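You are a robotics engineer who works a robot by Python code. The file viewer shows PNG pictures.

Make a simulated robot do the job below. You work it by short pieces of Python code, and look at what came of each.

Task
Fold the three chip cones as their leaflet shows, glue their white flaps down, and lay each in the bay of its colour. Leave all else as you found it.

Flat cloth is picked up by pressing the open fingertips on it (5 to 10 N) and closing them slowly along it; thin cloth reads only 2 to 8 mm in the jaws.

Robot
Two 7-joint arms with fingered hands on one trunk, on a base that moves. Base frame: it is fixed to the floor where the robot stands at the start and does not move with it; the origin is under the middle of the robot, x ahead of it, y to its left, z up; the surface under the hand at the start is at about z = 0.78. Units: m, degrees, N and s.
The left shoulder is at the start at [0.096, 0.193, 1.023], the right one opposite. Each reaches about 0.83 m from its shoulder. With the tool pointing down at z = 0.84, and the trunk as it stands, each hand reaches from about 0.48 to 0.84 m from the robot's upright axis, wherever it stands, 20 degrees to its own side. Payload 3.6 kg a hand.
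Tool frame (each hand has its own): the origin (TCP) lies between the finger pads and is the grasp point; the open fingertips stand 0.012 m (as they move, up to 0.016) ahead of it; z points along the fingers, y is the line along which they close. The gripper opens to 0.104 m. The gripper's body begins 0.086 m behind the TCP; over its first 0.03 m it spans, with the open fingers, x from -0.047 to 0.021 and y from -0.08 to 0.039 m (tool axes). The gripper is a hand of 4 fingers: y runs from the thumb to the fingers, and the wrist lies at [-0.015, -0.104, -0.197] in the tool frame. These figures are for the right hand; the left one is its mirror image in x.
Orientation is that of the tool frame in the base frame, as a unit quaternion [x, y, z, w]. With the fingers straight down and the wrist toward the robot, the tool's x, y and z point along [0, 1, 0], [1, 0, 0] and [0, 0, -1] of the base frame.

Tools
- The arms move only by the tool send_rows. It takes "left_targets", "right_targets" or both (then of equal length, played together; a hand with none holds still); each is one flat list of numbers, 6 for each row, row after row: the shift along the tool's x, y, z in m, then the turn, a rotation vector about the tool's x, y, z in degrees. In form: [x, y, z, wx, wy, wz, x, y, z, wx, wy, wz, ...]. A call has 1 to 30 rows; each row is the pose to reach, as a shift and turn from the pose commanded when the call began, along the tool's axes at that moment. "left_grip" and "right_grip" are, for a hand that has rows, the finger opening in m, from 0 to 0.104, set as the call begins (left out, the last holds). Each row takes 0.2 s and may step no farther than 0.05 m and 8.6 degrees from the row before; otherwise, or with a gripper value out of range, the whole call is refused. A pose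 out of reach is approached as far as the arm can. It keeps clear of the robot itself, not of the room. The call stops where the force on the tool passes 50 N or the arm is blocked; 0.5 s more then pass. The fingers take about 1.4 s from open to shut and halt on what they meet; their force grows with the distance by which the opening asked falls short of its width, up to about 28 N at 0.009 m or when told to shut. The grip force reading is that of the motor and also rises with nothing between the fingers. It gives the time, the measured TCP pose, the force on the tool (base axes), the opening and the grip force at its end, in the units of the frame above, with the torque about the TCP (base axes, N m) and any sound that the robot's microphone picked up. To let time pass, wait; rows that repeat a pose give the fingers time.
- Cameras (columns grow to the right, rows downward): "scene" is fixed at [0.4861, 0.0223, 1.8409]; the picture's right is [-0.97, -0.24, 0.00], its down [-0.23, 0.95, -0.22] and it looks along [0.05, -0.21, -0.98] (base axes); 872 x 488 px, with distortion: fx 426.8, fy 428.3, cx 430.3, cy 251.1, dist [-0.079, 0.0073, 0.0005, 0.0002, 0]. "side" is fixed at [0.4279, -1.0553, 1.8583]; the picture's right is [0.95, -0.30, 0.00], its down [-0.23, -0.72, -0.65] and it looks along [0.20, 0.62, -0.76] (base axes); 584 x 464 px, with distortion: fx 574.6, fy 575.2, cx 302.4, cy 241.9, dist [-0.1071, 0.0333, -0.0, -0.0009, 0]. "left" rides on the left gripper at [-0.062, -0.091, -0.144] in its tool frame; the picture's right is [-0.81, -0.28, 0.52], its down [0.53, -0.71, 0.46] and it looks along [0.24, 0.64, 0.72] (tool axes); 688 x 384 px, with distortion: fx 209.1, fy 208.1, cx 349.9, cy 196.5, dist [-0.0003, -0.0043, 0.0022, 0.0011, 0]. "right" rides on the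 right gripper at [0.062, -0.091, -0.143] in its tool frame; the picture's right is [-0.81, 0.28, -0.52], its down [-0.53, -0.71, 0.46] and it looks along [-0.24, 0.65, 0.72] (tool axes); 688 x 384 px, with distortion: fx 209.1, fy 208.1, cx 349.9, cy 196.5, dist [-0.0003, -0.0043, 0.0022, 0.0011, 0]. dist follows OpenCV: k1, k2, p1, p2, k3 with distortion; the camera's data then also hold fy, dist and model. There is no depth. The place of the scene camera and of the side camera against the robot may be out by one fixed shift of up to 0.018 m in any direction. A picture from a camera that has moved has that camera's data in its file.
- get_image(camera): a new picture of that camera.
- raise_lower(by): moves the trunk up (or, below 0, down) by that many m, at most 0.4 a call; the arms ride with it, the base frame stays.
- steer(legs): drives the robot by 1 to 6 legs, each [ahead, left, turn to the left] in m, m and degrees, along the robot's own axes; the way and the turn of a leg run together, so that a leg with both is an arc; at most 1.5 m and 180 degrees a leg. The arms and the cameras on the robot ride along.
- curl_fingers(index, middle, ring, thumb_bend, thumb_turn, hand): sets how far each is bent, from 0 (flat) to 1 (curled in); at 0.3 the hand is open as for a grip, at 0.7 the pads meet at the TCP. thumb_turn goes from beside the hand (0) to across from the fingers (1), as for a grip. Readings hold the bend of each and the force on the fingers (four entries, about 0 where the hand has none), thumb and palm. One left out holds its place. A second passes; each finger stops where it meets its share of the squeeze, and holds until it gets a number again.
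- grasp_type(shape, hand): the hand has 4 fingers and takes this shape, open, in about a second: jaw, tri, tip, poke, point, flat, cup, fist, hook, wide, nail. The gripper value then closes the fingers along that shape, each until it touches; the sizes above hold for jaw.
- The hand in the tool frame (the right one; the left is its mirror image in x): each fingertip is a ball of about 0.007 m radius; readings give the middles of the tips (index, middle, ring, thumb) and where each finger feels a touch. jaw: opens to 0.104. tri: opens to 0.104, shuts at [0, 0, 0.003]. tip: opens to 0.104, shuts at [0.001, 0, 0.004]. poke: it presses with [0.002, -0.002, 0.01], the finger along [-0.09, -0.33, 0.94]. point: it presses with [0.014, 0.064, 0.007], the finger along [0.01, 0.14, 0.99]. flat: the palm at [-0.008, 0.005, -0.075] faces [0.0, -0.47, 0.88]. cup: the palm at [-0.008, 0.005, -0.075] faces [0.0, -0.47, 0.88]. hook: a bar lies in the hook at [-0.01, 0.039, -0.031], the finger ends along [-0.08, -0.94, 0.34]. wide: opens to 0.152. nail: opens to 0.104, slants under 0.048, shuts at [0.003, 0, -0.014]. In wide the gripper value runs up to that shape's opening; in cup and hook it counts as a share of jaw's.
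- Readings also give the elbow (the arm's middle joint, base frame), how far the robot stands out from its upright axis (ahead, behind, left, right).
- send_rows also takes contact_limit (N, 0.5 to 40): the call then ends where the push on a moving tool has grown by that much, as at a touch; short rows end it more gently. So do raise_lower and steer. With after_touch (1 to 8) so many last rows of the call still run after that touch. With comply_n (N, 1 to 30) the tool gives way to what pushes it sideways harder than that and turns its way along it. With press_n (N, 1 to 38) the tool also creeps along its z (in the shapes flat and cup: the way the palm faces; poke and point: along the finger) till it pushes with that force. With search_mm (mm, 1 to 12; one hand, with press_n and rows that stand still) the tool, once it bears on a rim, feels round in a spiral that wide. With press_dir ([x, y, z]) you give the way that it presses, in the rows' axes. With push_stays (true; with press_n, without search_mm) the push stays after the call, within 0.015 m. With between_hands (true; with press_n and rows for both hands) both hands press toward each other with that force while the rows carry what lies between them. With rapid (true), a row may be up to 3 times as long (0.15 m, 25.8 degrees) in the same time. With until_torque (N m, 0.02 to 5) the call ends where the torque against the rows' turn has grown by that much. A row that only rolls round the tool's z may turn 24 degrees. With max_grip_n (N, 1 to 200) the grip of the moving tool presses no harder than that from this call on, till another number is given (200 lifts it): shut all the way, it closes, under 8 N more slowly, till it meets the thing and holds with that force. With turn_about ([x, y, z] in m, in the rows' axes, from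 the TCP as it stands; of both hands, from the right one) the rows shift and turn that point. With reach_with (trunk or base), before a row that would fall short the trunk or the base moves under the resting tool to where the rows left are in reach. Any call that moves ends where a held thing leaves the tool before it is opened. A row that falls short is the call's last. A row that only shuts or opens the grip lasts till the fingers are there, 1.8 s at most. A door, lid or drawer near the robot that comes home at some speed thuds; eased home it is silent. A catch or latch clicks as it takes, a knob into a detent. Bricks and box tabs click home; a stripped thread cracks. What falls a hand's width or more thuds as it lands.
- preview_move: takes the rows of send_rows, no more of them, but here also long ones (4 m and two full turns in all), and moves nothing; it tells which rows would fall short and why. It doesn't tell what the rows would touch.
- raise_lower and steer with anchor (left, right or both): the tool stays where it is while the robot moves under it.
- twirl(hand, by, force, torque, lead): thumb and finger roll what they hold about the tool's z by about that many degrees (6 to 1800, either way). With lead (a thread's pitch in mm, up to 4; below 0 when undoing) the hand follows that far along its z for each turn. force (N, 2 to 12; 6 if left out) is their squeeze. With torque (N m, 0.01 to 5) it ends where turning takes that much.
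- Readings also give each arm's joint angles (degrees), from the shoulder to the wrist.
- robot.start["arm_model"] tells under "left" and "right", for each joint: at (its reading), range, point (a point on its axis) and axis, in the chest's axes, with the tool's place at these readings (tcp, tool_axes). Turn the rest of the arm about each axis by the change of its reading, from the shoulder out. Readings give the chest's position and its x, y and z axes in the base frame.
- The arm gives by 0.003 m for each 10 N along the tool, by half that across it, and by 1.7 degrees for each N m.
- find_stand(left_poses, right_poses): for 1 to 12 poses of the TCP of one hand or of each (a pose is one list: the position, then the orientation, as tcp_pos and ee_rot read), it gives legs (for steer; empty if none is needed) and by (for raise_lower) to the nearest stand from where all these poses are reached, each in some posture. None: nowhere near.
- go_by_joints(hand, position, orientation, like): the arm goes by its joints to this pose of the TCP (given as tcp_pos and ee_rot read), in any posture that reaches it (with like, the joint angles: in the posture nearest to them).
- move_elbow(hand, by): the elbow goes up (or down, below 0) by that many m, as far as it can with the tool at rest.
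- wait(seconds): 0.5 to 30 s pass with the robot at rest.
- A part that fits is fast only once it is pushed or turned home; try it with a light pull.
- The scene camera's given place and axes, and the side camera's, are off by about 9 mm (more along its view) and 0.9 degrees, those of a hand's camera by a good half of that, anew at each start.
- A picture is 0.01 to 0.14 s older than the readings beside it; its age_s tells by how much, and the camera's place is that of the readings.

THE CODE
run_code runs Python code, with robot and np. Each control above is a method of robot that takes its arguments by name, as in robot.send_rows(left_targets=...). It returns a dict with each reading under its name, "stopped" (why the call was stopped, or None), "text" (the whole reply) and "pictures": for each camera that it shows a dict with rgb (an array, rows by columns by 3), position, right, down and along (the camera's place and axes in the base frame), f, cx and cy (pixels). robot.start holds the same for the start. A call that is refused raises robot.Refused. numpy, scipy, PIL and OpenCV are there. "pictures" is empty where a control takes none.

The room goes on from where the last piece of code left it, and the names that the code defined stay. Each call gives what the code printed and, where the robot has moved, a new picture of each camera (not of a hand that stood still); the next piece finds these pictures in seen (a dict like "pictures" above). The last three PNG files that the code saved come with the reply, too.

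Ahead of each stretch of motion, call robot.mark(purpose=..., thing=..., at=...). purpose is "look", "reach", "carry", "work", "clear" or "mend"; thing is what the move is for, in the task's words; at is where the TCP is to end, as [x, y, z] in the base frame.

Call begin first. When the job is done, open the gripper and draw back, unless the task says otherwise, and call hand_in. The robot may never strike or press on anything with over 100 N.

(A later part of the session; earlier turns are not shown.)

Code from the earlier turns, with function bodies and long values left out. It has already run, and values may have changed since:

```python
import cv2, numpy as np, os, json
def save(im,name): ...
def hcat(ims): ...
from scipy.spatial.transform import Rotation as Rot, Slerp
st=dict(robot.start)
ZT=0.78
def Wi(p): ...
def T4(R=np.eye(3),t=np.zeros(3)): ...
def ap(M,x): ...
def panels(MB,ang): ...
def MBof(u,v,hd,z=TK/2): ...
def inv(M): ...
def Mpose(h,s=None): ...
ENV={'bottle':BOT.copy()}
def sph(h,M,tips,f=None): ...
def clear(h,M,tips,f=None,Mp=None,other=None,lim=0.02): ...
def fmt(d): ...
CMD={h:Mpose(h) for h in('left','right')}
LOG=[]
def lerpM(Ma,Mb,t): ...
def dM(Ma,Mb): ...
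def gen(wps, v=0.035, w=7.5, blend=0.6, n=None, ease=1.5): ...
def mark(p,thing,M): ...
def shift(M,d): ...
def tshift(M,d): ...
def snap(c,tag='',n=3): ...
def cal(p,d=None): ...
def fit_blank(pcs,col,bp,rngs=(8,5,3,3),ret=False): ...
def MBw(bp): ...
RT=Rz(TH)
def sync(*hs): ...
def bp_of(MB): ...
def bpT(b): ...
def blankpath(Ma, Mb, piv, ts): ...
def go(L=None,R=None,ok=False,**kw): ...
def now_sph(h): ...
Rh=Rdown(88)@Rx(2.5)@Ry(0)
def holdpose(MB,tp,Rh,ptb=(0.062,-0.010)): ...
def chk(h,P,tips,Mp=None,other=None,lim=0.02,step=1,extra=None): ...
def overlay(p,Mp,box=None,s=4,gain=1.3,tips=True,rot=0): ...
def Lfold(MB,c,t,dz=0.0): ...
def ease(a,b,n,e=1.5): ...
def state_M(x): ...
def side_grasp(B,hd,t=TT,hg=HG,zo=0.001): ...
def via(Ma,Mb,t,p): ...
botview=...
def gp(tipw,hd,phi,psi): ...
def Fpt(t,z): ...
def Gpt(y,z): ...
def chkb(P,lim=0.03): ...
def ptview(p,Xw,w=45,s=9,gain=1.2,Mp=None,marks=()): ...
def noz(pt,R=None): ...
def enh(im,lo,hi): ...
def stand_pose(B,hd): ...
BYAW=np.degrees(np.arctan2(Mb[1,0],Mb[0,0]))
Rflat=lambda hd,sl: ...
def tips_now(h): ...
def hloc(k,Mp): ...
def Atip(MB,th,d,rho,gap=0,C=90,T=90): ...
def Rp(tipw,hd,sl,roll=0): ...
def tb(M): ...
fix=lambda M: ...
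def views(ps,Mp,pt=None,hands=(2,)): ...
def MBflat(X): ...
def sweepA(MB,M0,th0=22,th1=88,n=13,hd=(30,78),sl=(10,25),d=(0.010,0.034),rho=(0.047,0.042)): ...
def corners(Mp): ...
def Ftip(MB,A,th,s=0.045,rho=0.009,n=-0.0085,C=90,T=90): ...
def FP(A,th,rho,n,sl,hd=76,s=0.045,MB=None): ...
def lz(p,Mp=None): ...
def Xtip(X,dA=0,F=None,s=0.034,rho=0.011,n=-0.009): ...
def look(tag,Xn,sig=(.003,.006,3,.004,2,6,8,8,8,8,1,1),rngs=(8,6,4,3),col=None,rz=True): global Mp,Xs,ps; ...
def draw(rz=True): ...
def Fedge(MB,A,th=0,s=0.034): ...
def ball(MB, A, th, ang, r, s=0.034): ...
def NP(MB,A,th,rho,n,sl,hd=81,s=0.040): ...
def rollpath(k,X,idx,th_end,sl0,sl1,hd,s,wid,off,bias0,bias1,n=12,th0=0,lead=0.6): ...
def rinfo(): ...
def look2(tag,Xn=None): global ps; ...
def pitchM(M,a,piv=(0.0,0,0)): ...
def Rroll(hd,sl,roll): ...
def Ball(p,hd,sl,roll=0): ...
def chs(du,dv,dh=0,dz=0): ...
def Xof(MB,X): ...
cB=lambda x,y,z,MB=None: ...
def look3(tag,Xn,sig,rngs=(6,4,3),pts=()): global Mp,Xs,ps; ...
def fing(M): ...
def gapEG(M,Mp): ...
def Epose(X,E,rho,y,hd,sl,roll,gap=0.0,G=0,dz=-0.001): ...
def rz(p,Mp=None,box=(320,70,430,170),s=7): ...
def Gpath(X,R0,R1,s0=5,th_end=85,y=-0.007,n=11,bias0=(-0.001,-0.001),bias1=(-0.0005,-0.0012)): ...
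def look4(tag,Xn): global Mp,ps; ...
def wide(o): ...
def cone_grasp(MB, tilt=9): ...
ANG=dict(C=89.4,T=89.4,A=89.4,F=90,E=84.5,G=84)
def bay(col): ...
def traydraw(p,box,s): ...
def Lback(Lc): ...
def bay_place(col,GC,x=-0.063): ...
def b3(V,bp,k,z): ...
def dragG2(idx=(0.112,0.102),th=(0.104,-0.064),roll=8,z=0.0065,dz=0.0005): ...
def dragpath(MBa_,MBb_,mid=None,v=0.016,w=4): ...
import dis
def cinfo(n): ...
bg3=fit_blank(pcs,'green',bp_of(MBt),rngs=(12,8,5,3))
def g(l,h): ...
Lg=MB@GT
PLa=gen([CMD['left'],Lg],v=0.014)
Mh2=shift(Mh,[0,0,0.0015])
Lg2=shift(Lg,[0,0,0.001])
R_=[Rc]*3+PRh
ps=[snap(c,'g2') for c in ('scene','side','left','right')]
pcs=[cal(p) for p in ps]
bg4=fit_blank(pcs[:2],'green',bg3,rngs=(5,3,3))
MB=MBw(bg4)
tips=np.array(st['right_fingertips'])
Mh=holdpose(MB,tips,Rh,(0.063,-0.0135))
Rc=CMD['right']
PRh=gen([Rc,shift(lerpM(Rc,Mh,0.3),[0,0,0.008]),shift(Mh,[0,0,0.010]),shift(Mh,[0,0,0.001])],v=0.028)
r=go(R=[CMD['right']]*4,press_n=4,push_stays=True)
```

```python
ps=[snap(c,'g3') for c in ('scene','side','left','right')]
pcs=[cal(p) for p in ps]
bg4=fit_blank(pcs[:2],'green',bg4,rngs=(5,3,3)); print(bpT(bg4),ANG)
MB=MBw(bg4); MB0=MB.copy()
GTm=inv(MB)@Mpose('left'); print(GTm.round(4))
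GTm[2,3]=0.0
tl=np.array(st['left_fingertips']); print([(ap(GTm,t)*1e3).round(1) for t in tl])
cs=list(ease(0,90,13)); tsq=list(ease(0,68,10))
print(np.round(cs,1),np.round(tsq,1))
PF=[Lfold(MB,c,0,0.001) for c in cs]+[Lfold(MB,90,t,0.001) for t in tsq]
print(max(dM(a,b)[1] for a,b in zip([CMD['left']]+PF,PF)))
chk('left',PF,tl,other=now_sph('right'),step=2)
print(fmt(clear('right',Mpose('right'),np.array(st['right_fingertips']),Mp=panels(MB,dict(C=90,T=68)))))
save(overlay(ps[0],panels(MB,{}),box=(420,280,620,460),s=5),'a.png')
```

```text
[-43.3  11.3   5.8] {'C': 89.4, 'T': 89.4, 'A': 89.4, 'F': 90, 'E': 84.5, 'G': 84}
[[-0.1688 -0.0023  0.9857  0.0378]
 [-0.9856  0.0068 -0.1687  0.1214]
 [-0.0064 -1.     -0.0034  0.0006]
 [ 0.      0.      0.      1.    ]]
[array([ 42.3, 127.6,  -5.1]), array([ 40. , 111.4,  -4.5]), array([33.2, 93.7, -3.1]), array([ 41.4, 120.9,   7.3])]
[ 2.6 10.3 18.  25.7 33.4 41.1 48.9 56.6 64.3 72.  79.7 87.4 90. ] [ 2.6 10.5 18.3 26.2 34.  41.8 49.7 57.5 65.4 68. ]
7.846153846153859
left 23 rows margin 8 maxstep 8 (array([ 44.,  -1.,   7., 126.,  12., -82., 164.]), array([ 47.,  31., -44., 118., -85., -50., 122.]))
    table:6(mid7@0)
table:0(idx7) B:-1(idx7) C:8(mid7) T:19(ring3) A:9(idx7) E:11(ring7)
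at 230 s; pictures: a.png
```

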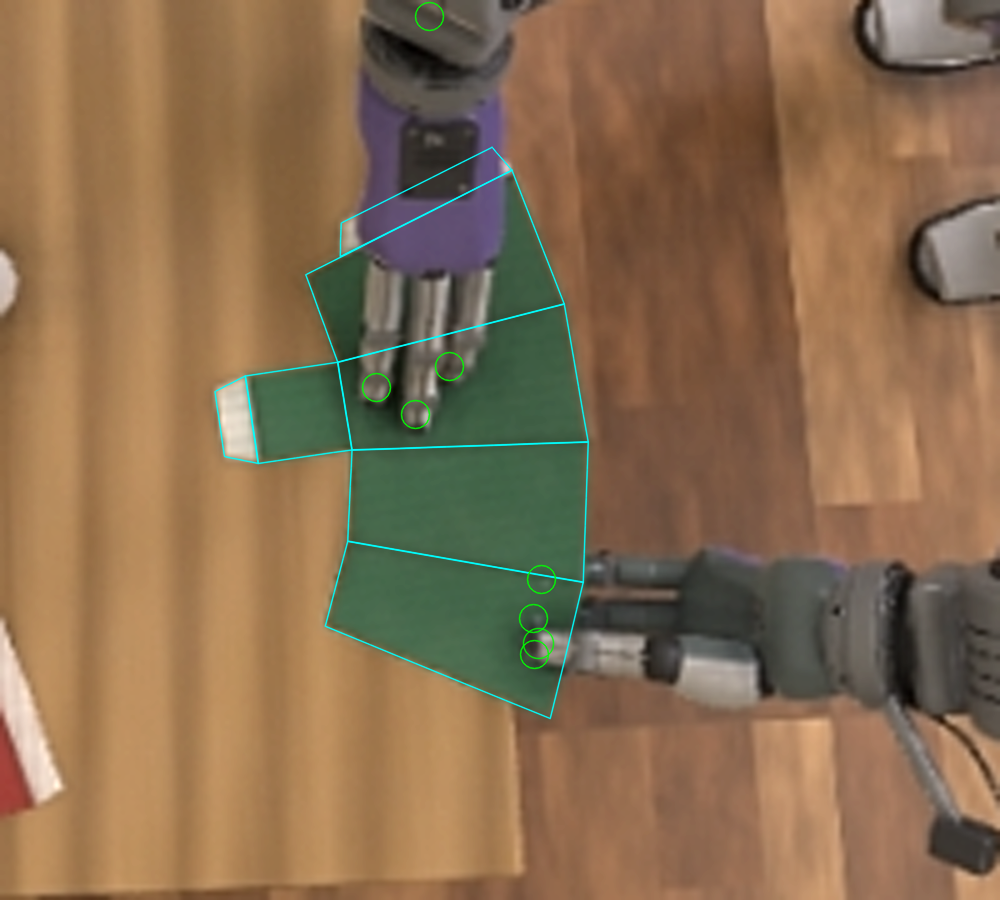

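```python
mark('work','green chip cone',PF[-1])
r=go(L=PF[:13])
assert np.linalg.norm(st['left_wrist_force'])<6
r=go(L=PF[13:])
Xs=np.array([*bpT(bg4)[:2]/1000,bpT(bg4)[2],0.001,0,0,90,68,0,0,0,0])
look('g4',Xs,rz=False)
```

```text
t 233.1 stopped: None
 left: uvz [-19.3  45.3  94.8] err [-0.5  1.1  1.5] 0.1deg F [-1.4  0.6  0.4] open 0.0 grip 18.1 ff [8.3, 8.4, 1.1, 0.0, 17.1, 0.1] q [56, 14, -45, 122, -58, -89, 145] el [-386.  129.  -40.]
  left_touch: [[-0.0052, 0.0011, 0.0033], [0.0082, -0.0016, 0.0032], [0.0274, -0.0035, 0.0002], [-0.0003, -0.0017, 0.0029]] | right_still pressing with: 4 | right_touch: [[0.0057, 0.0839, -0.0108], -, -, -] | left joints allow a turn about the tool's z of: [360.0, -100.0]
t 235.6 stopped: None
 left: uvz [-23.6  16.9  77.8] err [-0.7  0.6  2.9] 0.1deg F [-0.6 -0.4  5.3] open 0.0 grip 18.3 ff [8.8, 11.7, 2.1, 0.0, 17.2, 0.1] q [63, 40, -64, 118, -77, -67, 125] el [-404.  256.   18.]
  left_touch: [[-0.0064, 0.0023, 0.0034], [0.0065, 0.0001, 0.0039], [0.0266, -0.0023, 0.0002], [-0.0015, -0.0002, 0.0035]] | right_still pressing with: 4 | right_touch: [[0.0065, 0.0848, -0.0114], -, -, -] | left joints allow a turn about the tool's z of: [150.0, -170.0]
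fit n 443 u,v,z mm [-44.2  11.1   0.3] hd,pitch,roll [ 6.1 -1.2 -0.5] {'C': 90.4, 'T': 62.9, 'A': 1.1, 'F': 0.8, 'E': -0.0, 'G': 0.0}
box (np.int64(452), np.int64(297), np.int64(572), np.int64(417))
box (np.int64(73), np.int64(156), np.int64(193), np.int64(276))
B {'M1': [-40.4, -21.7, 0.6], 'M2': [-47.2, 44.2, 0.1], 'N1': [71.7, 1.9, 2.9], 'N2': [67.1, 43.5, 2.6]}
T {'M3': [-42.0, 44.1, 65.5], 'M4': [-30.4, -13.4, 93.2], 'N3': [70.3, 43.5, 45.2], 'N4': [77.8, 7.2, 62.6]}
A {'M0': [-19.4, -87.2, 2.8], 'N0': [85.0, -40.4, 4.3]}
F {'F0': [-10.4, -98.8, 3.6], 'F1': [66.2, -64.8, 4.7]}
G {'G1': [131.9, 13.7, 4.2], 'G2': [128.7, 44.4, 3.9]}
at 236 s; pictures: scene, left, side, a.png, b.png
```

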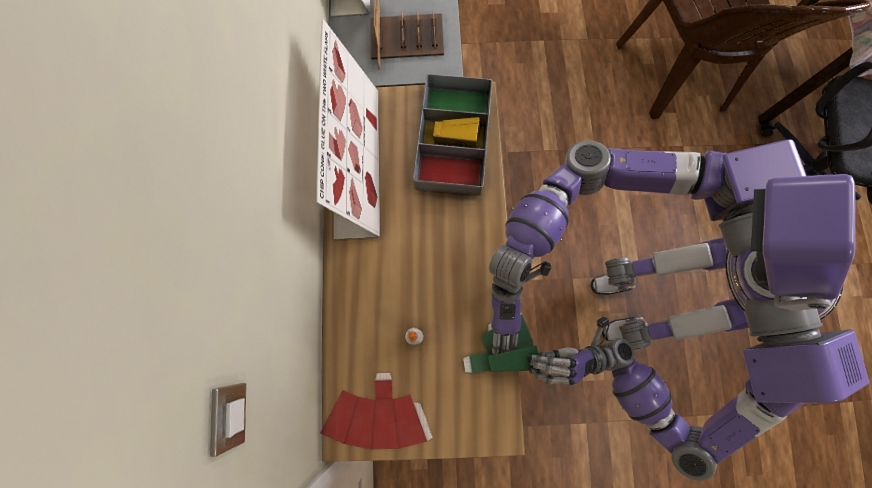

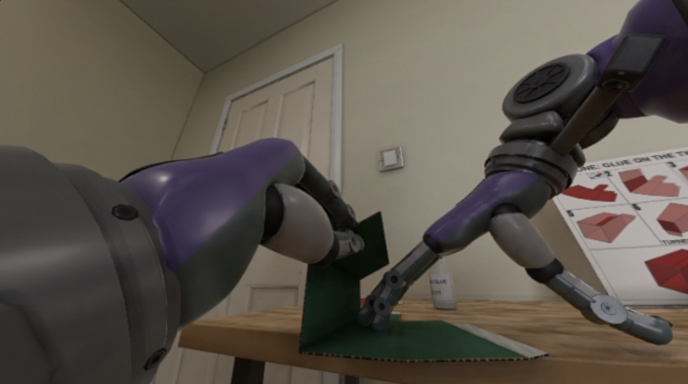

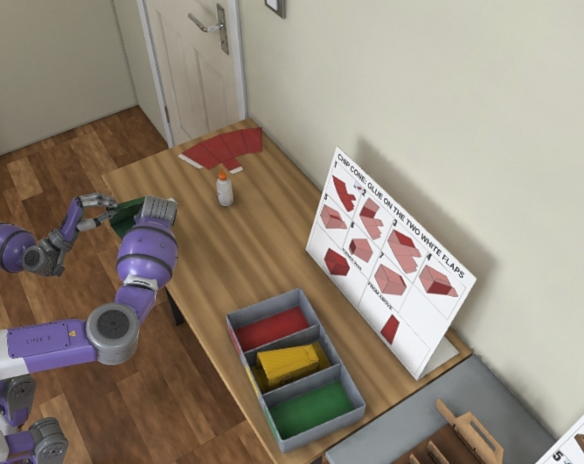

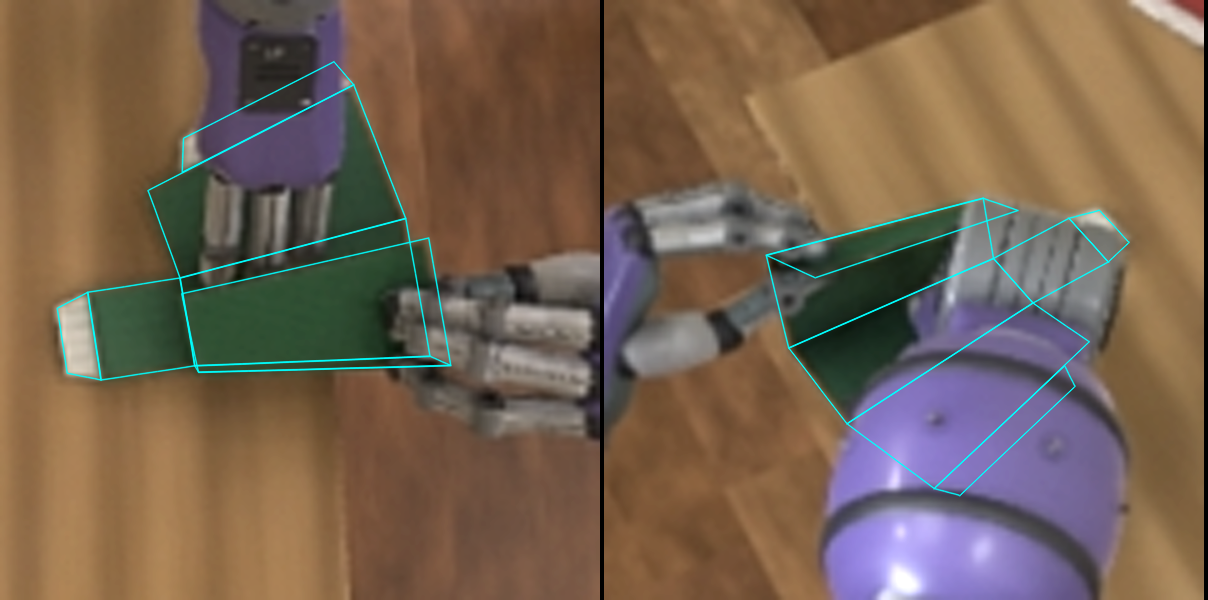

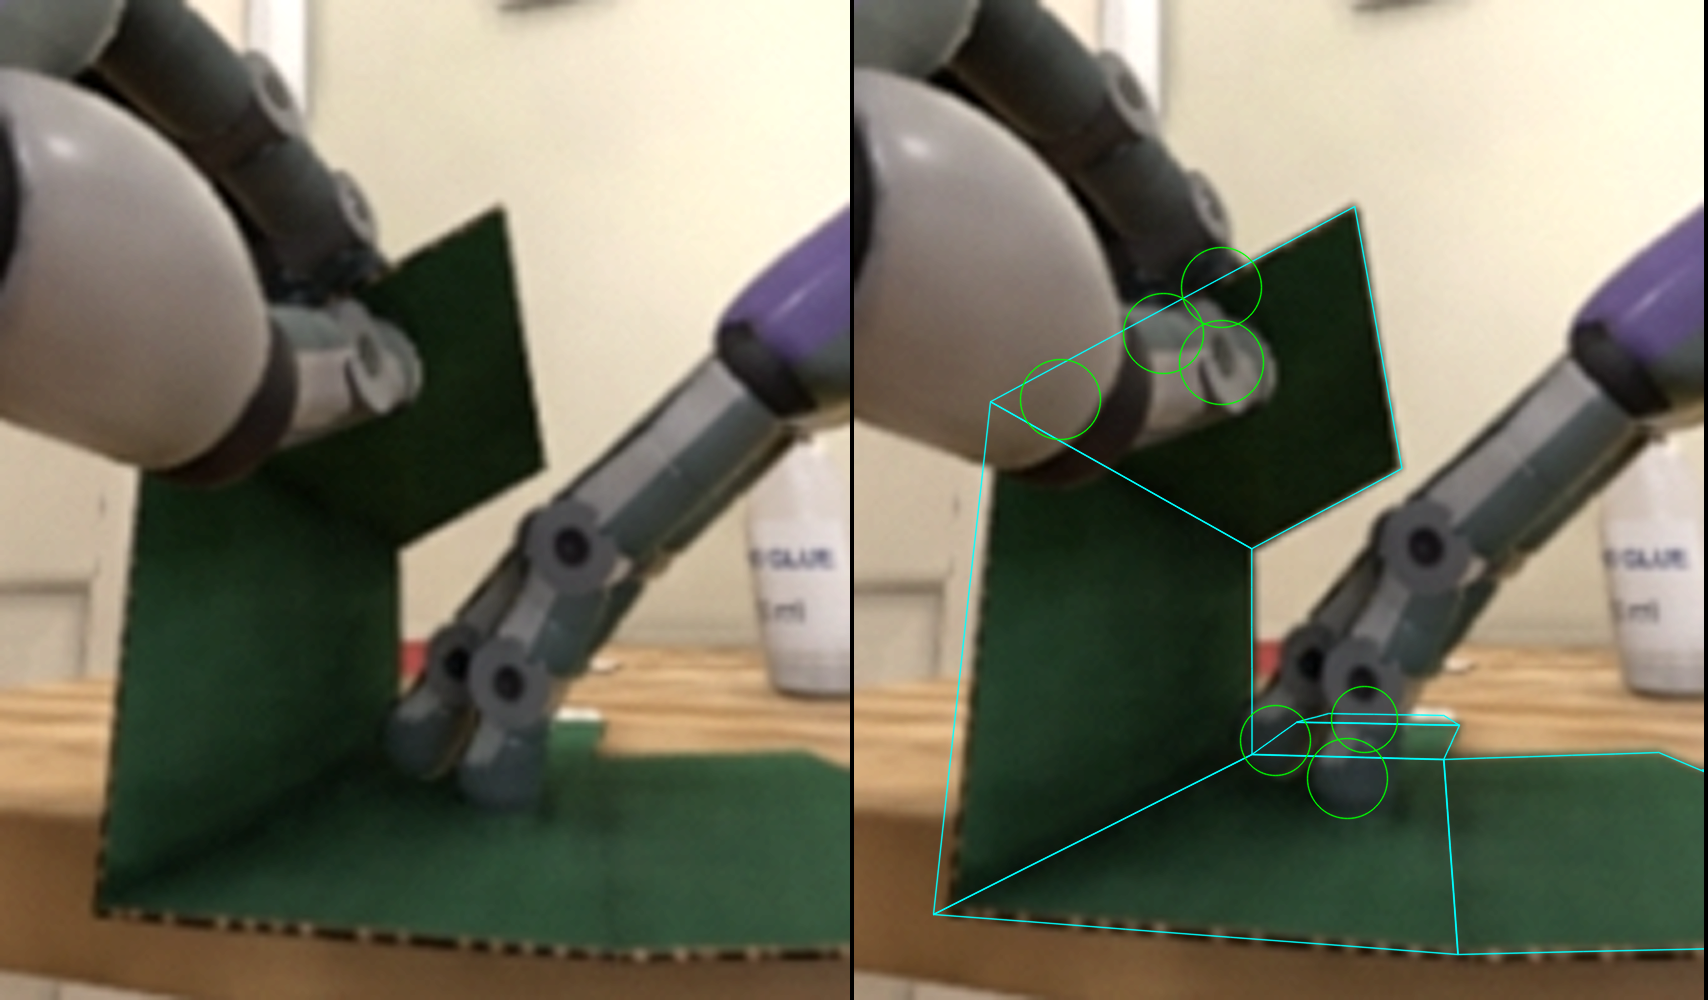

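```python
for i in list(range(28,36))+list(range(50,77)):
    l=LOG[i]
    ML=T4(Rot.from_quat(l['left_ee_rot']).as_matrix(),np.array(l['left_tcp_pos'])); MR=T4(Rot.from_quat(l['right_ee_rot']).as_matrix(),np.array(l['right_tcp_pos']))
    zl_=RT.T@ML[:3,2]; xl_=RT.T@ML[:3,0]
    print(i,'L',tb(ML),'hd %.1f pitch %.1f roll %.1f'%(np.degrees(np.arctan2(zl_[1],zl_[0])),np.degrees(np.arcsin(zl_[2])),np.degrees(np.arcsin(xl_[2]))),'F',(RT.T@np.array(l['left_wrist_force'])).round(1),'q7',l['left_joint angles'][6],'| Ridx',(Wi(ap(MR,l['right_fingertips'][0]))*1e3).round(1),'F',(RT.T@np.array(l['right_wrist_force'])).round(1))
```

```text
28 L [-26.7 134.   -1.1] hd -1.8 pitch -0.1 roll -0.1 F [0.5 0.1 0.2] q7 166.7 | Ridx [14.1  2.3  8.1] F [-0.4 -0.9  5.3]
29 L [-26.8 102.2  72. ] hd -0.7 pitch -2.1 roll -49.8 F [ 0.3  0.  -0.9] q7 155.7 | Ridx [13.8  2.4  7.8] F [-0.6  1.   3.3]
30 L [-30.1  13.5  77.6] hd -7.7 pitch -8.1 roll -23.1 F [ 0.1 -0.1  4. ] q7 123.3 | Ridx [13.9  2.1  8.1] F [-0.2  0.6  3.7]
31 L [ 6.2 45.4 80.4] hd -25.7 pitch -7.6 roll -25.6 F [-0.8 -1.   0.1] q7 155.1 | Ridx [44.4 25.2  8.2] F [-0.4 -1.1  3.1]
32 L [ 0.6 35.6 74.2] hd -25.0 pitch -9.4 roll -14.8 F [0.5 0.1 0.9] q7 151.9 | Ridx [43.4 26.6  9.8] F [-0.6  1.2  3. ]
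33 L [ 0.3 35.7 74.3] hd -25.2 pitch -9.3 roll -14.8 F [-0.6 -0.3  0.8] q7 152.0 | Ridx [ 25.1 -21.1  18.8] F [-0.7 -0.7  0.1]
34 L [-0.7 34.7 64. ] hd -24.9 pitch -12.8 roll 2.1 F [-0.8  0.6  1.2] q7 152.7 | Ridx [ 25.2 -20.7  18.6] F [-1.2 -0.2  0.7]
35 L [-0.6 34.6 64.1] hd -25.0 pitch -12.7 roll 2.0 F [-0.2 -0.5  0.9] q7 152.8 | Ridx [ 50.4 -51.9  74.6] F [-0.2  0.3  0.2]
50 L [-0.5 34.7 63.9] hd -25.1 pitch -12.7 roll 2.0 F [-0.2  0.6  0.6] q7 152.8 | Ridx [-13.6 -41.6  -8. ] F [-0.1 -0.2 -0.3]
51 L [15.  31.3 65.7] hd -25.1 pitch -12.7 roll 2.0 F [-0.4  0.2  0.7] q7 154.1 | Ridx [  7.9 -49.4  11.8] F [ 0.2 -0.8 -1.1]
52 L [15.  31.5 66. ] hd -25.1 pitch -12.7 roll 2.0 F [ 0.  -0.3 -0.1] q7 154.2 | Ridx [  7.9 -49.2  11.5] F [ 1.   0.5 -0.9]
53 L [15.7 30.9 70.1] hd -25.0 pitch -12.3 roll 2.1 F [-0.3 -1.7  7.4] q7 154.1 | Ridx [  7.4 -50.3  10. ] F [-1.3  0.2  0.1]
54 L [15.7 30.8 69.9] hd -24.9 pitch -12.5 roll 2.2 F [0.6 0.4 8. ] q7 154.0 | Ridx [ 34.7 -10.9  42.9] F [ 0.9 -0.1  0.6]
55 L [15.6 30.8 69.9] hd -24.9 pitch -12.5 roll 2.2 F [ 1.  -0.6  8.3] q7 153.9 | Ridx [ 49.3 -18.5  64. ] F [-0.5 -0.4 -0.9]
56 L [16.1 30.  64.4] hd -25.1 pitch -13.0 roll 2.1 F [-0.3 -0.3  0.1] q7 154.1 | Ridx [ 49.6 -18.5  64.1] F [-0.6 -0.9 -0.7]
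57 L [16.1 30.1 64.7] hd -25.0 pitch -12.7 roll 2.1 F [1.3 0.5 0.3] q7 154.1 | Ridx [ 49.3 -18.5  64.2] F [-0.2 -0.9  0.1]
58 L [16.1 30.  64.2] hd -25.2 pitch -12.7 roll 2.0 F [-0.1  0.9 -0.9] q7 154.1 | Ridx [ 49.4 -18.5  64.1] F [ 0.2 -0.8  0. ]
59 L [15.  47.5 58.2] hd -28.0 pitch -12.4 roll 9.5 F [-0.1 -0.9  2.1] q7 167.6 | Ridx [ 49.7 -18.6  64. ] F [-0.4  0.  -0.3]
60 L [19.2 62.  59.6] hd -30.7 pitch -12.1 roll 8.8 F [1.5 0.6 2.8] q7 172.6 | Ridx [ 35.9 -27.   34.1] F [-0.5 -0.5  0.5]
61 L [18.9 62.4 59.6] hd -30.7 pitch -12.1 roll 8.8 F [0.7 1.9 1.1] q7 172.5 | Ridx [43.3 25.6 69.3] F [ 0.1 -2.6  0.6]
62 L [18.8 61.1 57.8] hd -30.7 pitch -12.0 roll 8.9 F [-0.2  2.   1.5] q7 172.5 | Ridx [42.  26.2 87.9] F [ 0.2 -1.5  0.2]
63 L [18.7 60.9 57.9] hd -30.7 pitch -12.0 roll 8.9 F [-1.1 -0.3  1.6] q7 172.6 | Ridx [ 31.9 -38.6  47. ] F [-0.3 -0.7 -0.1]
64 L [17.6 50.8 61.2] hd -29.1 pitch -11.6 roll 6.6 F [0.  0.5 3.1] q7 166.4 | Ridx [38.  10.8 73.4] F [ 0.8 -0.5  0.5]
65 L [17.6 50.9 61.2] hd -28.9 pitch -11.6 roll 6.6 F [0.4 1.2 2.1] q7 166.3 | Ridx [39.3 29.2 66.4] F [-0.2 -0.7  1.7]
66 L [17.6 50.8 61.2] hd -28.9 pitch -11.6 roll 6.6 F [-0.   1.8  1.8] q7 166.3 | Ridx [39.9 32.  65.7] F [ 0.7 -1.4  3.7]
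67 L [17.4 50.9 61.2] hd -28.9 pitch -11.6 roll 6.6 F [-1.1  1.6  1.8] q7 166.3 | Ridx [39.8 32.  65.8] F [ 1.2 -1.6  2.5]
68 L [17.6 50.8 61.1] hd -28.9 pitch -11.6 roll 6.6 F [-1.3  0.1  1.6] q7 166.3 | Ridx [39.6 29.1 69.5] F [ 0.2 -0.6 -0.1]
69 L [ 3.4 50.6 60.9] hd -28.2 pitch -0.3 roll 12.9 F [-0.3 -0.   2.9] q7 165.2 | Ridx [142.9  -8.2   9.4] F [-0.1 -0.3  0.1]
70 L [ 5.6 50.9 71.5] hd -28.0 pitch -0.4 roll 13.0 F [-0.4  0.6  0.4] q7 164.9 | Ridx [140.   20.2  11.9] F [ 0.4 -0.4  0.6]
71 L [15.4 50.  60.8] hd -29.1 pitch -11.9 roll 6.4 F [-1.3  0.7  4.4] q7 166.4 | Ridx [146.2  19.7  17.5] F [ 0.  -0.2 -0.2]
72 L [15.4 49.9 60.4] hd -29.3 pitch -12.0 roll 6.4 F [ 0.4 -0.   3.8] q7 166.3 | Ridx [119.4  37.4  60.4] F [0.  0.  0.1]
73 L [14.8 50.4 60.8] hd -29.3 pitch -12.0 roll 6.4 F [-0.7  1.   3.2] q7 166.4 | Ridx [100.8  40.2  53.4] F [-0.2  0.6  0.7]
74 L [14.9 50.4 60.7] hd -29.3 pitch -12.0 roll 6.4 F [-0.1 -0.2  2.7] q7 166.4 | Ridx [100.4  40.4  52.5] F [ 1.1 -0.3  1.7]
75 L [15.1 50.8 60.6] hd -29.1 pitch -12.1 roll 6.4 F [0.2 0.4 2. ] q7 166.4 | Ridx [100.2  40.3  52.7] F [-0.4 -0.2  2.3]
76 L [15.2 50.7 60.6] hd -29.0 pitch -12.0 roll 6.4 F [-0.6  0.2  3.6] q7 166.4 | Ridx [101.3  36.3  58.6] F [-0.1 -0.3  0.3]
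at 236 s; pictures: none, as the robot has not moved
```

```python
for i in (50,51,52,53,54,55,56,57,58):
    l=LOG[i]
    ML=T4(Rot.from_quat(l['left_ee_rot']).as_matrix(),np.array(l['left_tcp_pos']))
    print(i,tb(ML),[(Wi(ap(ML,t))*1e3).round(1).tolist() for t in l['left_fingertips']],l['left_bend'],l.get('left_touch'),l['left_fingertips'][3])
l=LOG[50]; MR50=T4(Rot.from_quat(l['right_ee_rot']).as_matrix(),np.array(l['right_tcp_pos'])); print((RT.T@MR50[:3,:3]).round(3), l['right_joint angles'])
for i in (51,54,55):
    l=LOG[i]; MR_=T4(Rot.from_quat(l['right_ee_rot']).as_matrix(),np.array(l['right_tcp_pos'])); print((RT.T@MR_[:3,:3]).round(3), l['right_joint angles'],l['right_touch'])
dis.dis(sweepA)
```

```text
50 [-0.5 34.7 63.9] [[2.3, 28.6, 66.2], [6.7, 42.9, 67.6], [11.6, 59.7, 67.4], [0.8, 35.3, 57.0]] [0.7, 0.71, 0.71, 0.7, 1.0] [[-0.0038, 0.0004, 0.0042], [0.0115, -0.0011, 0.0019], [0.0263, -0.002, 0.0004], [0.0014, -0.0017, 0.003]] [0.0009, -0.0066, 0.0024]
51 [15.  31.3 65.7] [[17.8, 25.2, 68.0], [22.1, 39.5, 69.4], [26.0, 55.3, 70.2], [16.3, 31.2, 58.8]] [0.7, 0.71, 0.71, 0.7, 1.0] [[-0.0043, 0.0005, 0.0041], [0.0105, -0.002, 0.0015], [0.0272, -0.0032, 0.0001], [0.0014, -0.0027, 0.0029]] [0.0002, -0.0065, 0.0027]
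52 [15.  31.5 66. ] [[17.8, 25.4, 68.3], [22.2, 39.7, 69.7], [26.8, 56.0, 69.2], [11.2, 41.9, 16.5]] [0.69, 0.71, 0.71, 0.35, 1.0] [[-0.0042, -0.0014, 0.0042], None, None, None] [0.006, -0.0503, 0.0032]
53 [15.7 30.9 70.1] [[18.5, 24.8, 72.4], [22.8, 39.1, 73.9], [27.4, 55.5, 73.4], [8.5, 46.7, 11.9]] [0.69, 0.71, 0.71, 0.35, 1.0] [[-0.0046, -0.0023, 0.0047], None, None, [0.0068, -0.0683, 0.0058]] [0.009, -0.0601, -0.0005]
54 [15.7 30.8 69.9] [[18.7, 25.7, 72.9], [22.8, 39.0, 73.7], [27.3, 55.4, 73.2], [8.9, 47.6, 12.7]] [0.69, 0.71, 0.71, 0.26, 1.0] [[-0.0052, -0.0018, 0.0049], None, None, [0.0071, -0.0672, 0.0059]] [0.0101, -0.0591, -0.0006]
55 [15.6 30.8 69.9] [[18.6, 25.7, 72.9], [22.7, 39.0, 73.7], [27.2, 55.4, 73.2], [8.8, 47.6, 12.7]] [0.69, 0.71, 0.71, 0.25, 1.0] [[-0.0045, -0.0018, 0.0047], None, None, [0.0072, -0.0676, 0.0057]] [0.0101, -0.0591, -0.0006]
56 [16.1 30.  64.4] [[19.1, 24.9, 67.4], [23.2, 38.1, 68.1], [27.8, 54.5, 67.6], [9.9, 43.3, 10.4]] [0.69, 0.71, 0.71, 0.35, 1.0] [[-0.0041, -0.0015, 0.0059], None, None, None] [0.0074, -0.0554, 0.0012]
57 [16.1 30.1 64.7] [[22.2, 22.5, 73.2], [25.1, 37.4, 72.3], [29.1, 54.6, 69.9], [10.5, 28.4, 71.0]] [0.62, 0.7, 0.71, 0.68, 1.0] [[-0.0038, 0.0084, 0.0056], [0.0085, 0.0058, 0.0066], [0.0259, -0.0019, 0.0001], [-0.002, 0.0072, -0.0029]] [-0.0037, 0.0053, -0.0056]
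58 [16.1 30.  64.2] [[16.6, 23.4, 65.0], [22.4, 39.3, 67.4], [28.3, 53.4, 68.5], [13.9, 27.7, 61.1]] [0.7, 0.71, 0.71, 0.69, 1.0] [[-0.0058, 0.0007, 0.004], [0.0101, -0.001, 0.0019], [0.0269, -0.0028, 0.0006], [-0.0033, -0.0007, 0.0002]] [-0.0031, -0.0031, -0.0003]
[[-0.499  0.767  0.403]
 [ 0.867  0.445  0.227]
 [-0.005  0.462 -0.887]] [69.4, 38.6, -68.3, 125.7, -9.8, -60.9, 62.8]
Traceback (most recent call last):
  File "code146", line 7, in <module>
    l=LOG[i]; MR_=T4(Rot.from_quat(l['right_ee_rot']).as_matrix(),np.array(l['right_tcp_pos'])); print((RT.T@MR_[:3,:3]).round(3), l['right_joint angles'],l['right_touch'])
                                                                                                                                                           ~^^^^^^^^^^^^^^^
KeyError: 'right_touch'
at 236 s; pictures: none, as the robot has not moved
```

```python
print(Xs.round(4))
MB1=MBof(Xs[0],Xs[1],Xs[2]); MB2=MBof(-0.011,0.050,-12)
sync('right')
GR=inv(MB1)@CMD['right']; GL=inv(MB1)@CMD['left']
ts_=list(ease(0,1,12,2.0))
Bs=blankpath(MB1,MB2,[0.063,-0.0135,0],ts_)
print([bpT(bp_of(b)).round(0).tolist() for b in Bs])
PL=[shift(b@GL,[0,0,0.0045*min(1,(i+1)/2)]) for i,b in enumerate(Bs)]
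PR=[b@GR for b in Bs]
tl=np.array(st['left_fingertips']); tr=np.array(st['right_fingertips'])
chk('left',PL,tl,other=sph('right',PR[-1],tr),step=11)
chk('right',PR,tr,step=3)
print(tb(PL[-1]),tb(PR[-1]))
```

```text
[-0.0442  0.0111  6.0562  0.0003 -1.2092 -0.4663 90.3742 62.8737  1.1486  0.7988 -0.0058  0.0001]
[[-43.0, 12.0, 6.0], [-41.0, 15.0, 4.0], [-38.0, 19.0, 2.0], [-35.0, 23.0, 1.0], [-32.0, 27.0, -1.0], [-28.0, 31.0, -3.0], [-25.0, 35.0, -5.0], [-22.0, 38.0, -7.0], [-18.0, 42.0, -8.0], [-15.0, 46.0, -10.0], [-12.0, 49.0, -12.0], [-11.0, 50.0, -12.0]]
left 12 rows margin 16 maxstep 4 (array([ 64.,  41., -65., 118., -76., -67., 126.]), array([ 61.,  48., -52., 109., -89., -41., 156.]))
    
right 12 rows margin 48 maxstep 3 (array([112.,  25., -73.,  75.,  94., -67., -36.]), array([112.,  25., -75.,  82.,  81., -61.,  -9.]))
    table:0(idx7@0)
[10.8 48.4 79.4] [ 23.9 -56.   -5.6]
at 236 s; pictures: none, as the robot has not moved
```

```python
mark('carry','green chip cone',PL[-1])
r=go(L=PL,R=PR)
Xn=Xs.copy(); Xn[:3]=[-0.012,0.047,-11]; Xn[3]=0.001; Xn[4]=0
look('g5',Xn,rz=False)
```

```text
t 238.4 stopped: None
 left: uvz [10.3 47.8 79.9] err [-0.6 -0.6  0.5] 0.1deg F [-1.9  0.7  2.2] open 0.0 grip 18.2 ff [9.8, 7.1, 1.2, 0.0, 16.4, 0.0] q [70, 51, -63, 109, -85, -48, 157] el [-402.  302.   66.]
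 right: uvz [ 23.3 -56.7  -6.6] err [-0.6 -0.7 -1. ] 0.6deg F [-0.4 -2.   4.9] open 0.153 grip 2.5 ff [5.1, 0.0, 0.0, 0.0, 0.1, 0.1] q [112, 25, -75, 82, 81, -61, -10] el [-155. -391.  170.]
  left_touch: [[-0.006, 0.0025, 0.0046], [0.011, -0.0011, 0.0033], [0.0258, -0.0038, -0.0001], [0.0015, -0.0011, 0.002]] | right_touch: [[0.0063, 0.0839, -0.01], -, -, -] | left joints allow a turn about the tool's z of: [150.0, -180.0] | right joints allow a turn about the tool's z of: [150.0, -60.0]
fit n 429 u,v,z mm [-13.5  44.    0.7] hd,pitch,roll [-7.7  0.3  0.1] {'C': 86.9, 'T': 61.2, 'A': 1.5, 'F': 1.1, 'E': 0.0, 'G': 0.0}
box (np.int64(439), np.int64(306), np.int64(559), np.int64(426))
box (np.int64(82), np.int64(147), np.int64(202), np.int64(267))
B {'M1': [-17.6, 11.2, 0.7], 'M2': [-8.6, 76.9, 0.8], 'N1': [96.9, 7.4, 0.0], 'N2': [102.2, 49.0, 0.1]}
T {'M3': [-1.0, 78.5, 65.9], 'M4': [-1.7, 22.0, 97.9], 'N3': [107.1, 50.1, 42.5], 'N4': [106.8, 14.4, 62.7]}
A {'M0': [-12.8, -57.4, 2.3], 'N0': [99.7, -36.8, 1.1]}
F {'F0': [-6.8, -70.8, 2.8], 'F1': [75.7, -56.0, 2.0]}
G {'G1': [158.2, 4.6, -0.3], 'G2': [162.3, 35.2, -0.2]}
at 238 s; pictures: scene, right, left, side, a.png, b.png
```

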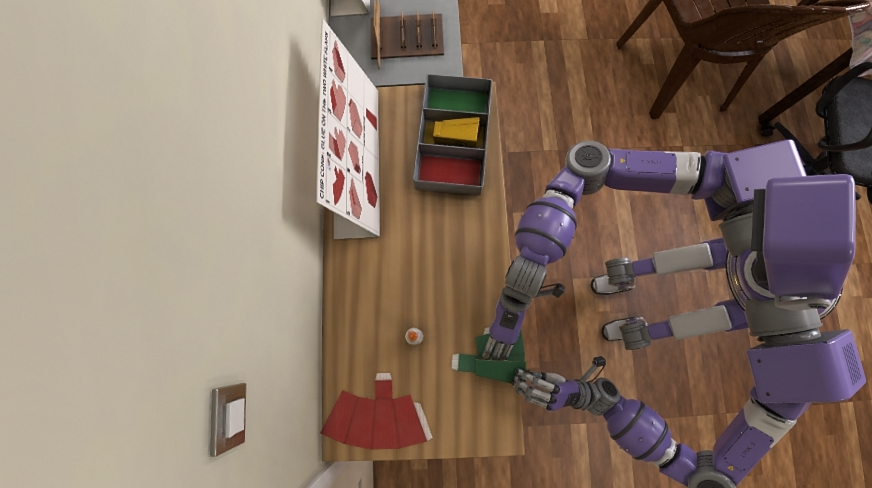

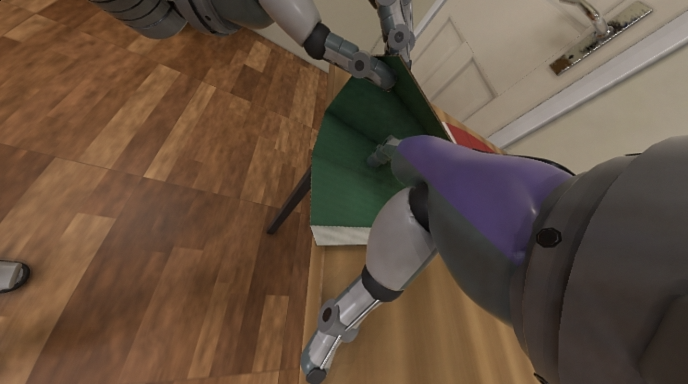

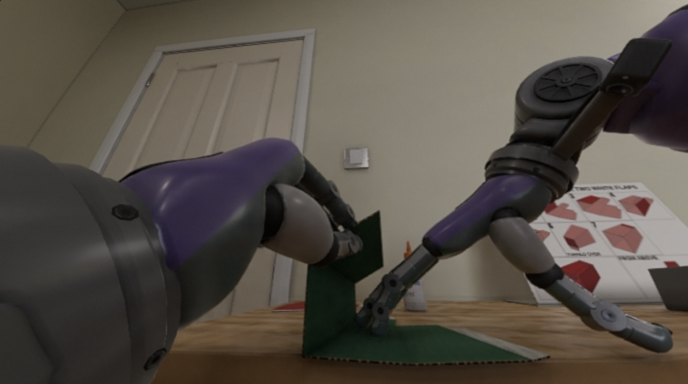

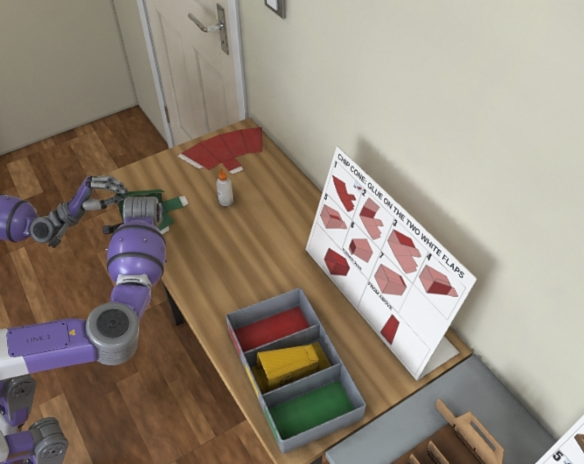

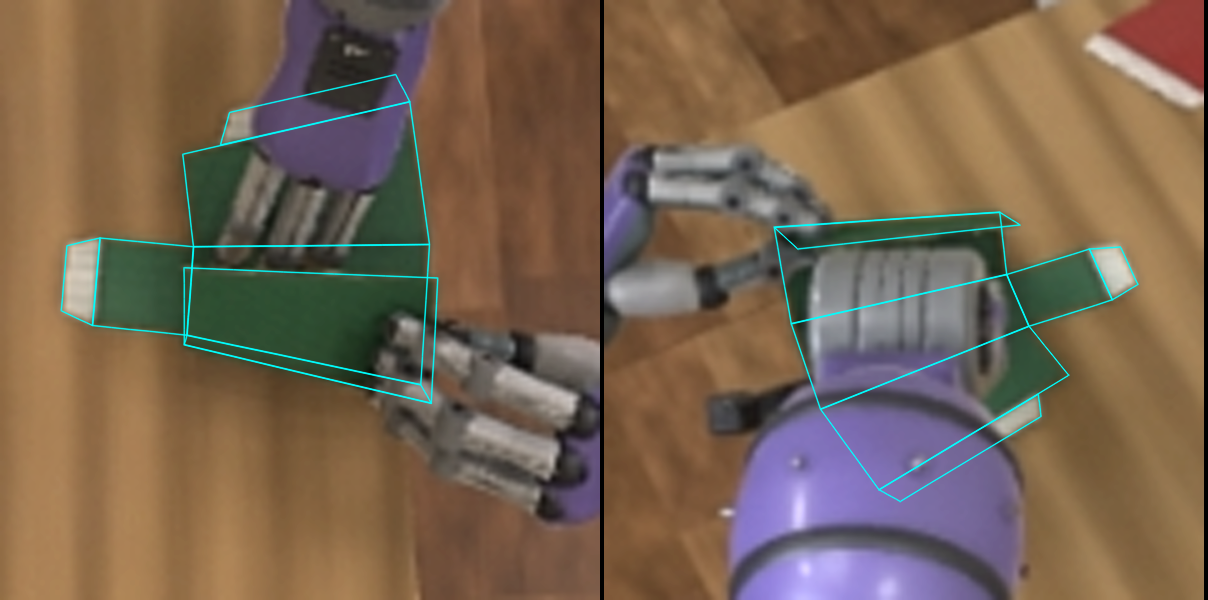

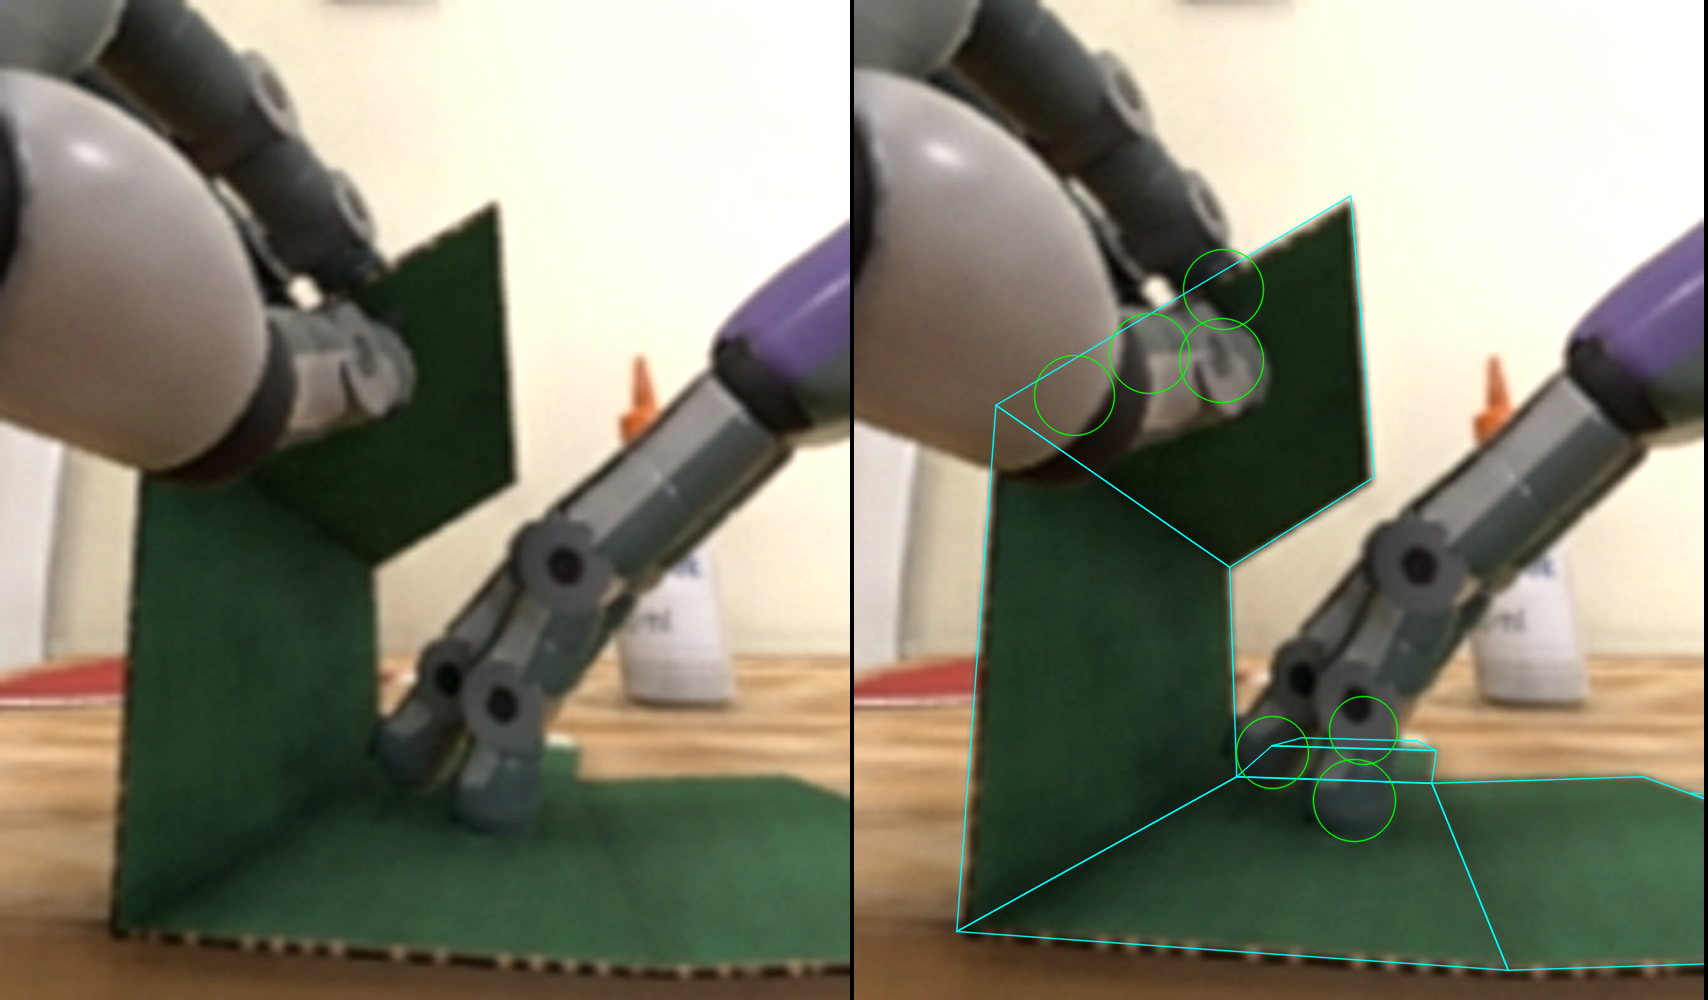

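```python
print(ENV['bottle'], Wi(np.r_[ENV['bottle'][:2],ZT]) if len(ENV['bottle'])>=2 else None, BYAW)
B=np.r_[ENV['bottle'][:2],ZT]
Mb=T4(t=B)
save(hcat([botview(ps[0],Mb),botview(ps[1],Mb),botview(ps[2],Mb)]),'a.png')
Mx=state_M(Xs)
GTn=inv(Mx['T'])@Mpose('left'); print(GTn.round(4))
MBn=MBflat(Xs); MB3=MBof(-0.0125,0.047,-11)
tl=np.array(st['left_fingertips']); tr=np.array(st['right_fingertips'])
# right: withdraw
Rc=Mpose('right'); ey=MBn[:3,1]; ex=MBn[:3,0]
W1=shift(Rc,-0.012*ey+[0,0,0.009]); W2=shift(Rc,-0.045*ey+[0,0,0.030])
PW=gen([Rc,W1,W2],v=0.02)
chk('right',PW,tr,Mp=Mx,other=now_sph('left'))
Gb=side_grasp(B,60); Gp=tshift(Gb,[0,0,-0.05])
print(tb(W2),tb(Gp),tb(Gb),dM(W2,Gp))
dis.dis(via)
```

```text
[0.5597 0.0275 0.78  ] [ 0.2485 -0.0402  0.    ] -15.78680166117982
[[-0.0986  0.0728  0.9925  0.0388]
 [-0.9781  0.1767 -0.1101  0.1232]
 [-0.1833 -0.9816  0.0538 -0.0007]
 [ 0.      0.      0.      1.    ]]
right 5 rows margin 49 maxstep 2 (array([112.,  26., -75.,  83.,  81., -61., -10.]), array([116.,  32., -76.,  86.,  87., -62., -13.]))
    table:2(idx7@0) B:1(idx7@0) C:13(mid7@0) A:7(idx7@0) E:12(ring7@0)
[  29.2 -101.3   23.4] [223.9 -82.9  59.2] [248.1 -41.1  46.3] (np.float64(0.1988508686272086), np.float64(119.8313716028997))
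  6           RESUME                   0
              LOAD_GLOBAL              1 (T4 + NULL)
              LOAD_GLOBAL              3 (lerpM + NULL)
              LOAD_FAST_LOAD_FAST      1 (Ma, Mb)
              LOAD_FAST                2 (t)
              CALL                     3
              LOAD_CONST               0 (None)
              LOAD_CONST               1 (3)
              BUILD_SLICE              2
              LOAD_CONST               0 (None)
              LOAD_CONST               1 (3)
              BUILD_SLICE              2
              BUILD_TUPLE              2
              BINARY_SUBSCR
              LOAD_GLOBAL              5 (W + NULL)
              LOAD_FAST                3 (p)
              CALL                     1
              CALL                     2
              RETURN_VALUE
at 238 s; pictures: none, as the robot has not moved
```

```python
ims=[botview(ps[i],Mb) for i in (0,1,2)]
print([None if i is None else i.shape for i in ims])
save(hcat(ims),'bot.png')
Mx3=panels(MB3,dict(C=90,T=89))
Lt=Mx3['T']@GTn
Lc=Mpose('left')
ML=[panels(lerpM(MBn,MB3,t),dict(C=86.9+3.1*t,T=61.2+27.8*t))['T']@GTn for t in ease(0,1,7)]
chk('left',ML,tl)
print(tb(Lc),tb(Lt))
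PB=gen([W2,via(W2,Gp,0.45,[0.10,-0.135,0.065]),Gp],v=0.03,w=7.8)
n=len(PB); print(n)
ops=[max(0.07,0.152-0.015*(i+1)) for i in range(n)]
chk('right',PB,[wide(o) for o in ops],Mp=Mx3,other=sph('left',Lt,tl),lim=0.03)
print(wide(0.152).round(4),wide(0.07).round(4))
```

```text
[(900, 900, 3), (900, 900, 3), (900, 900, 3)]
left 7 rows margin 11 maxstep 9 (array([ 70.,  52., -64., 109., -87., -47., 158.]), array([  98.,   59.,  -96.,  103., -102.,  -49.,  161.]))
    
[10.3 47.8 79.9] [ 5.7 42.4 64.2]
17
right 17 rows margin 22 maxstep 9 (array([111.,  32., -69.,  85.,  84., -65., -12.]), array([ 78.,  -1., -11.,  69.,  14., -32.,  75.]))
    table:22(th8@2) A:23(mid7@0) F:23(mid7@0)
[[ 0.0065  0.0813 -0.0137]
 [-0.0105  0.0813 -0.0109]
 [-0.0278  0.08   -0.0133]
 [-0.0011 -0.0835 -0.0147]] [[ 0.006   0.042   0.0033]
 [-0.011   0.042   0.004 ]
 [-0.0277  0.043   0.    ]
 [ 0.     -0.043   0.0023]]
at 238 s; pictures: none, as the robot has not moved
```

```python
save(hcat([botview(ps[i],Mb,s=5,w=50) for i in (0,1,2)]),'a.png')
```

```text
at 238 s; pictures: a.png
```

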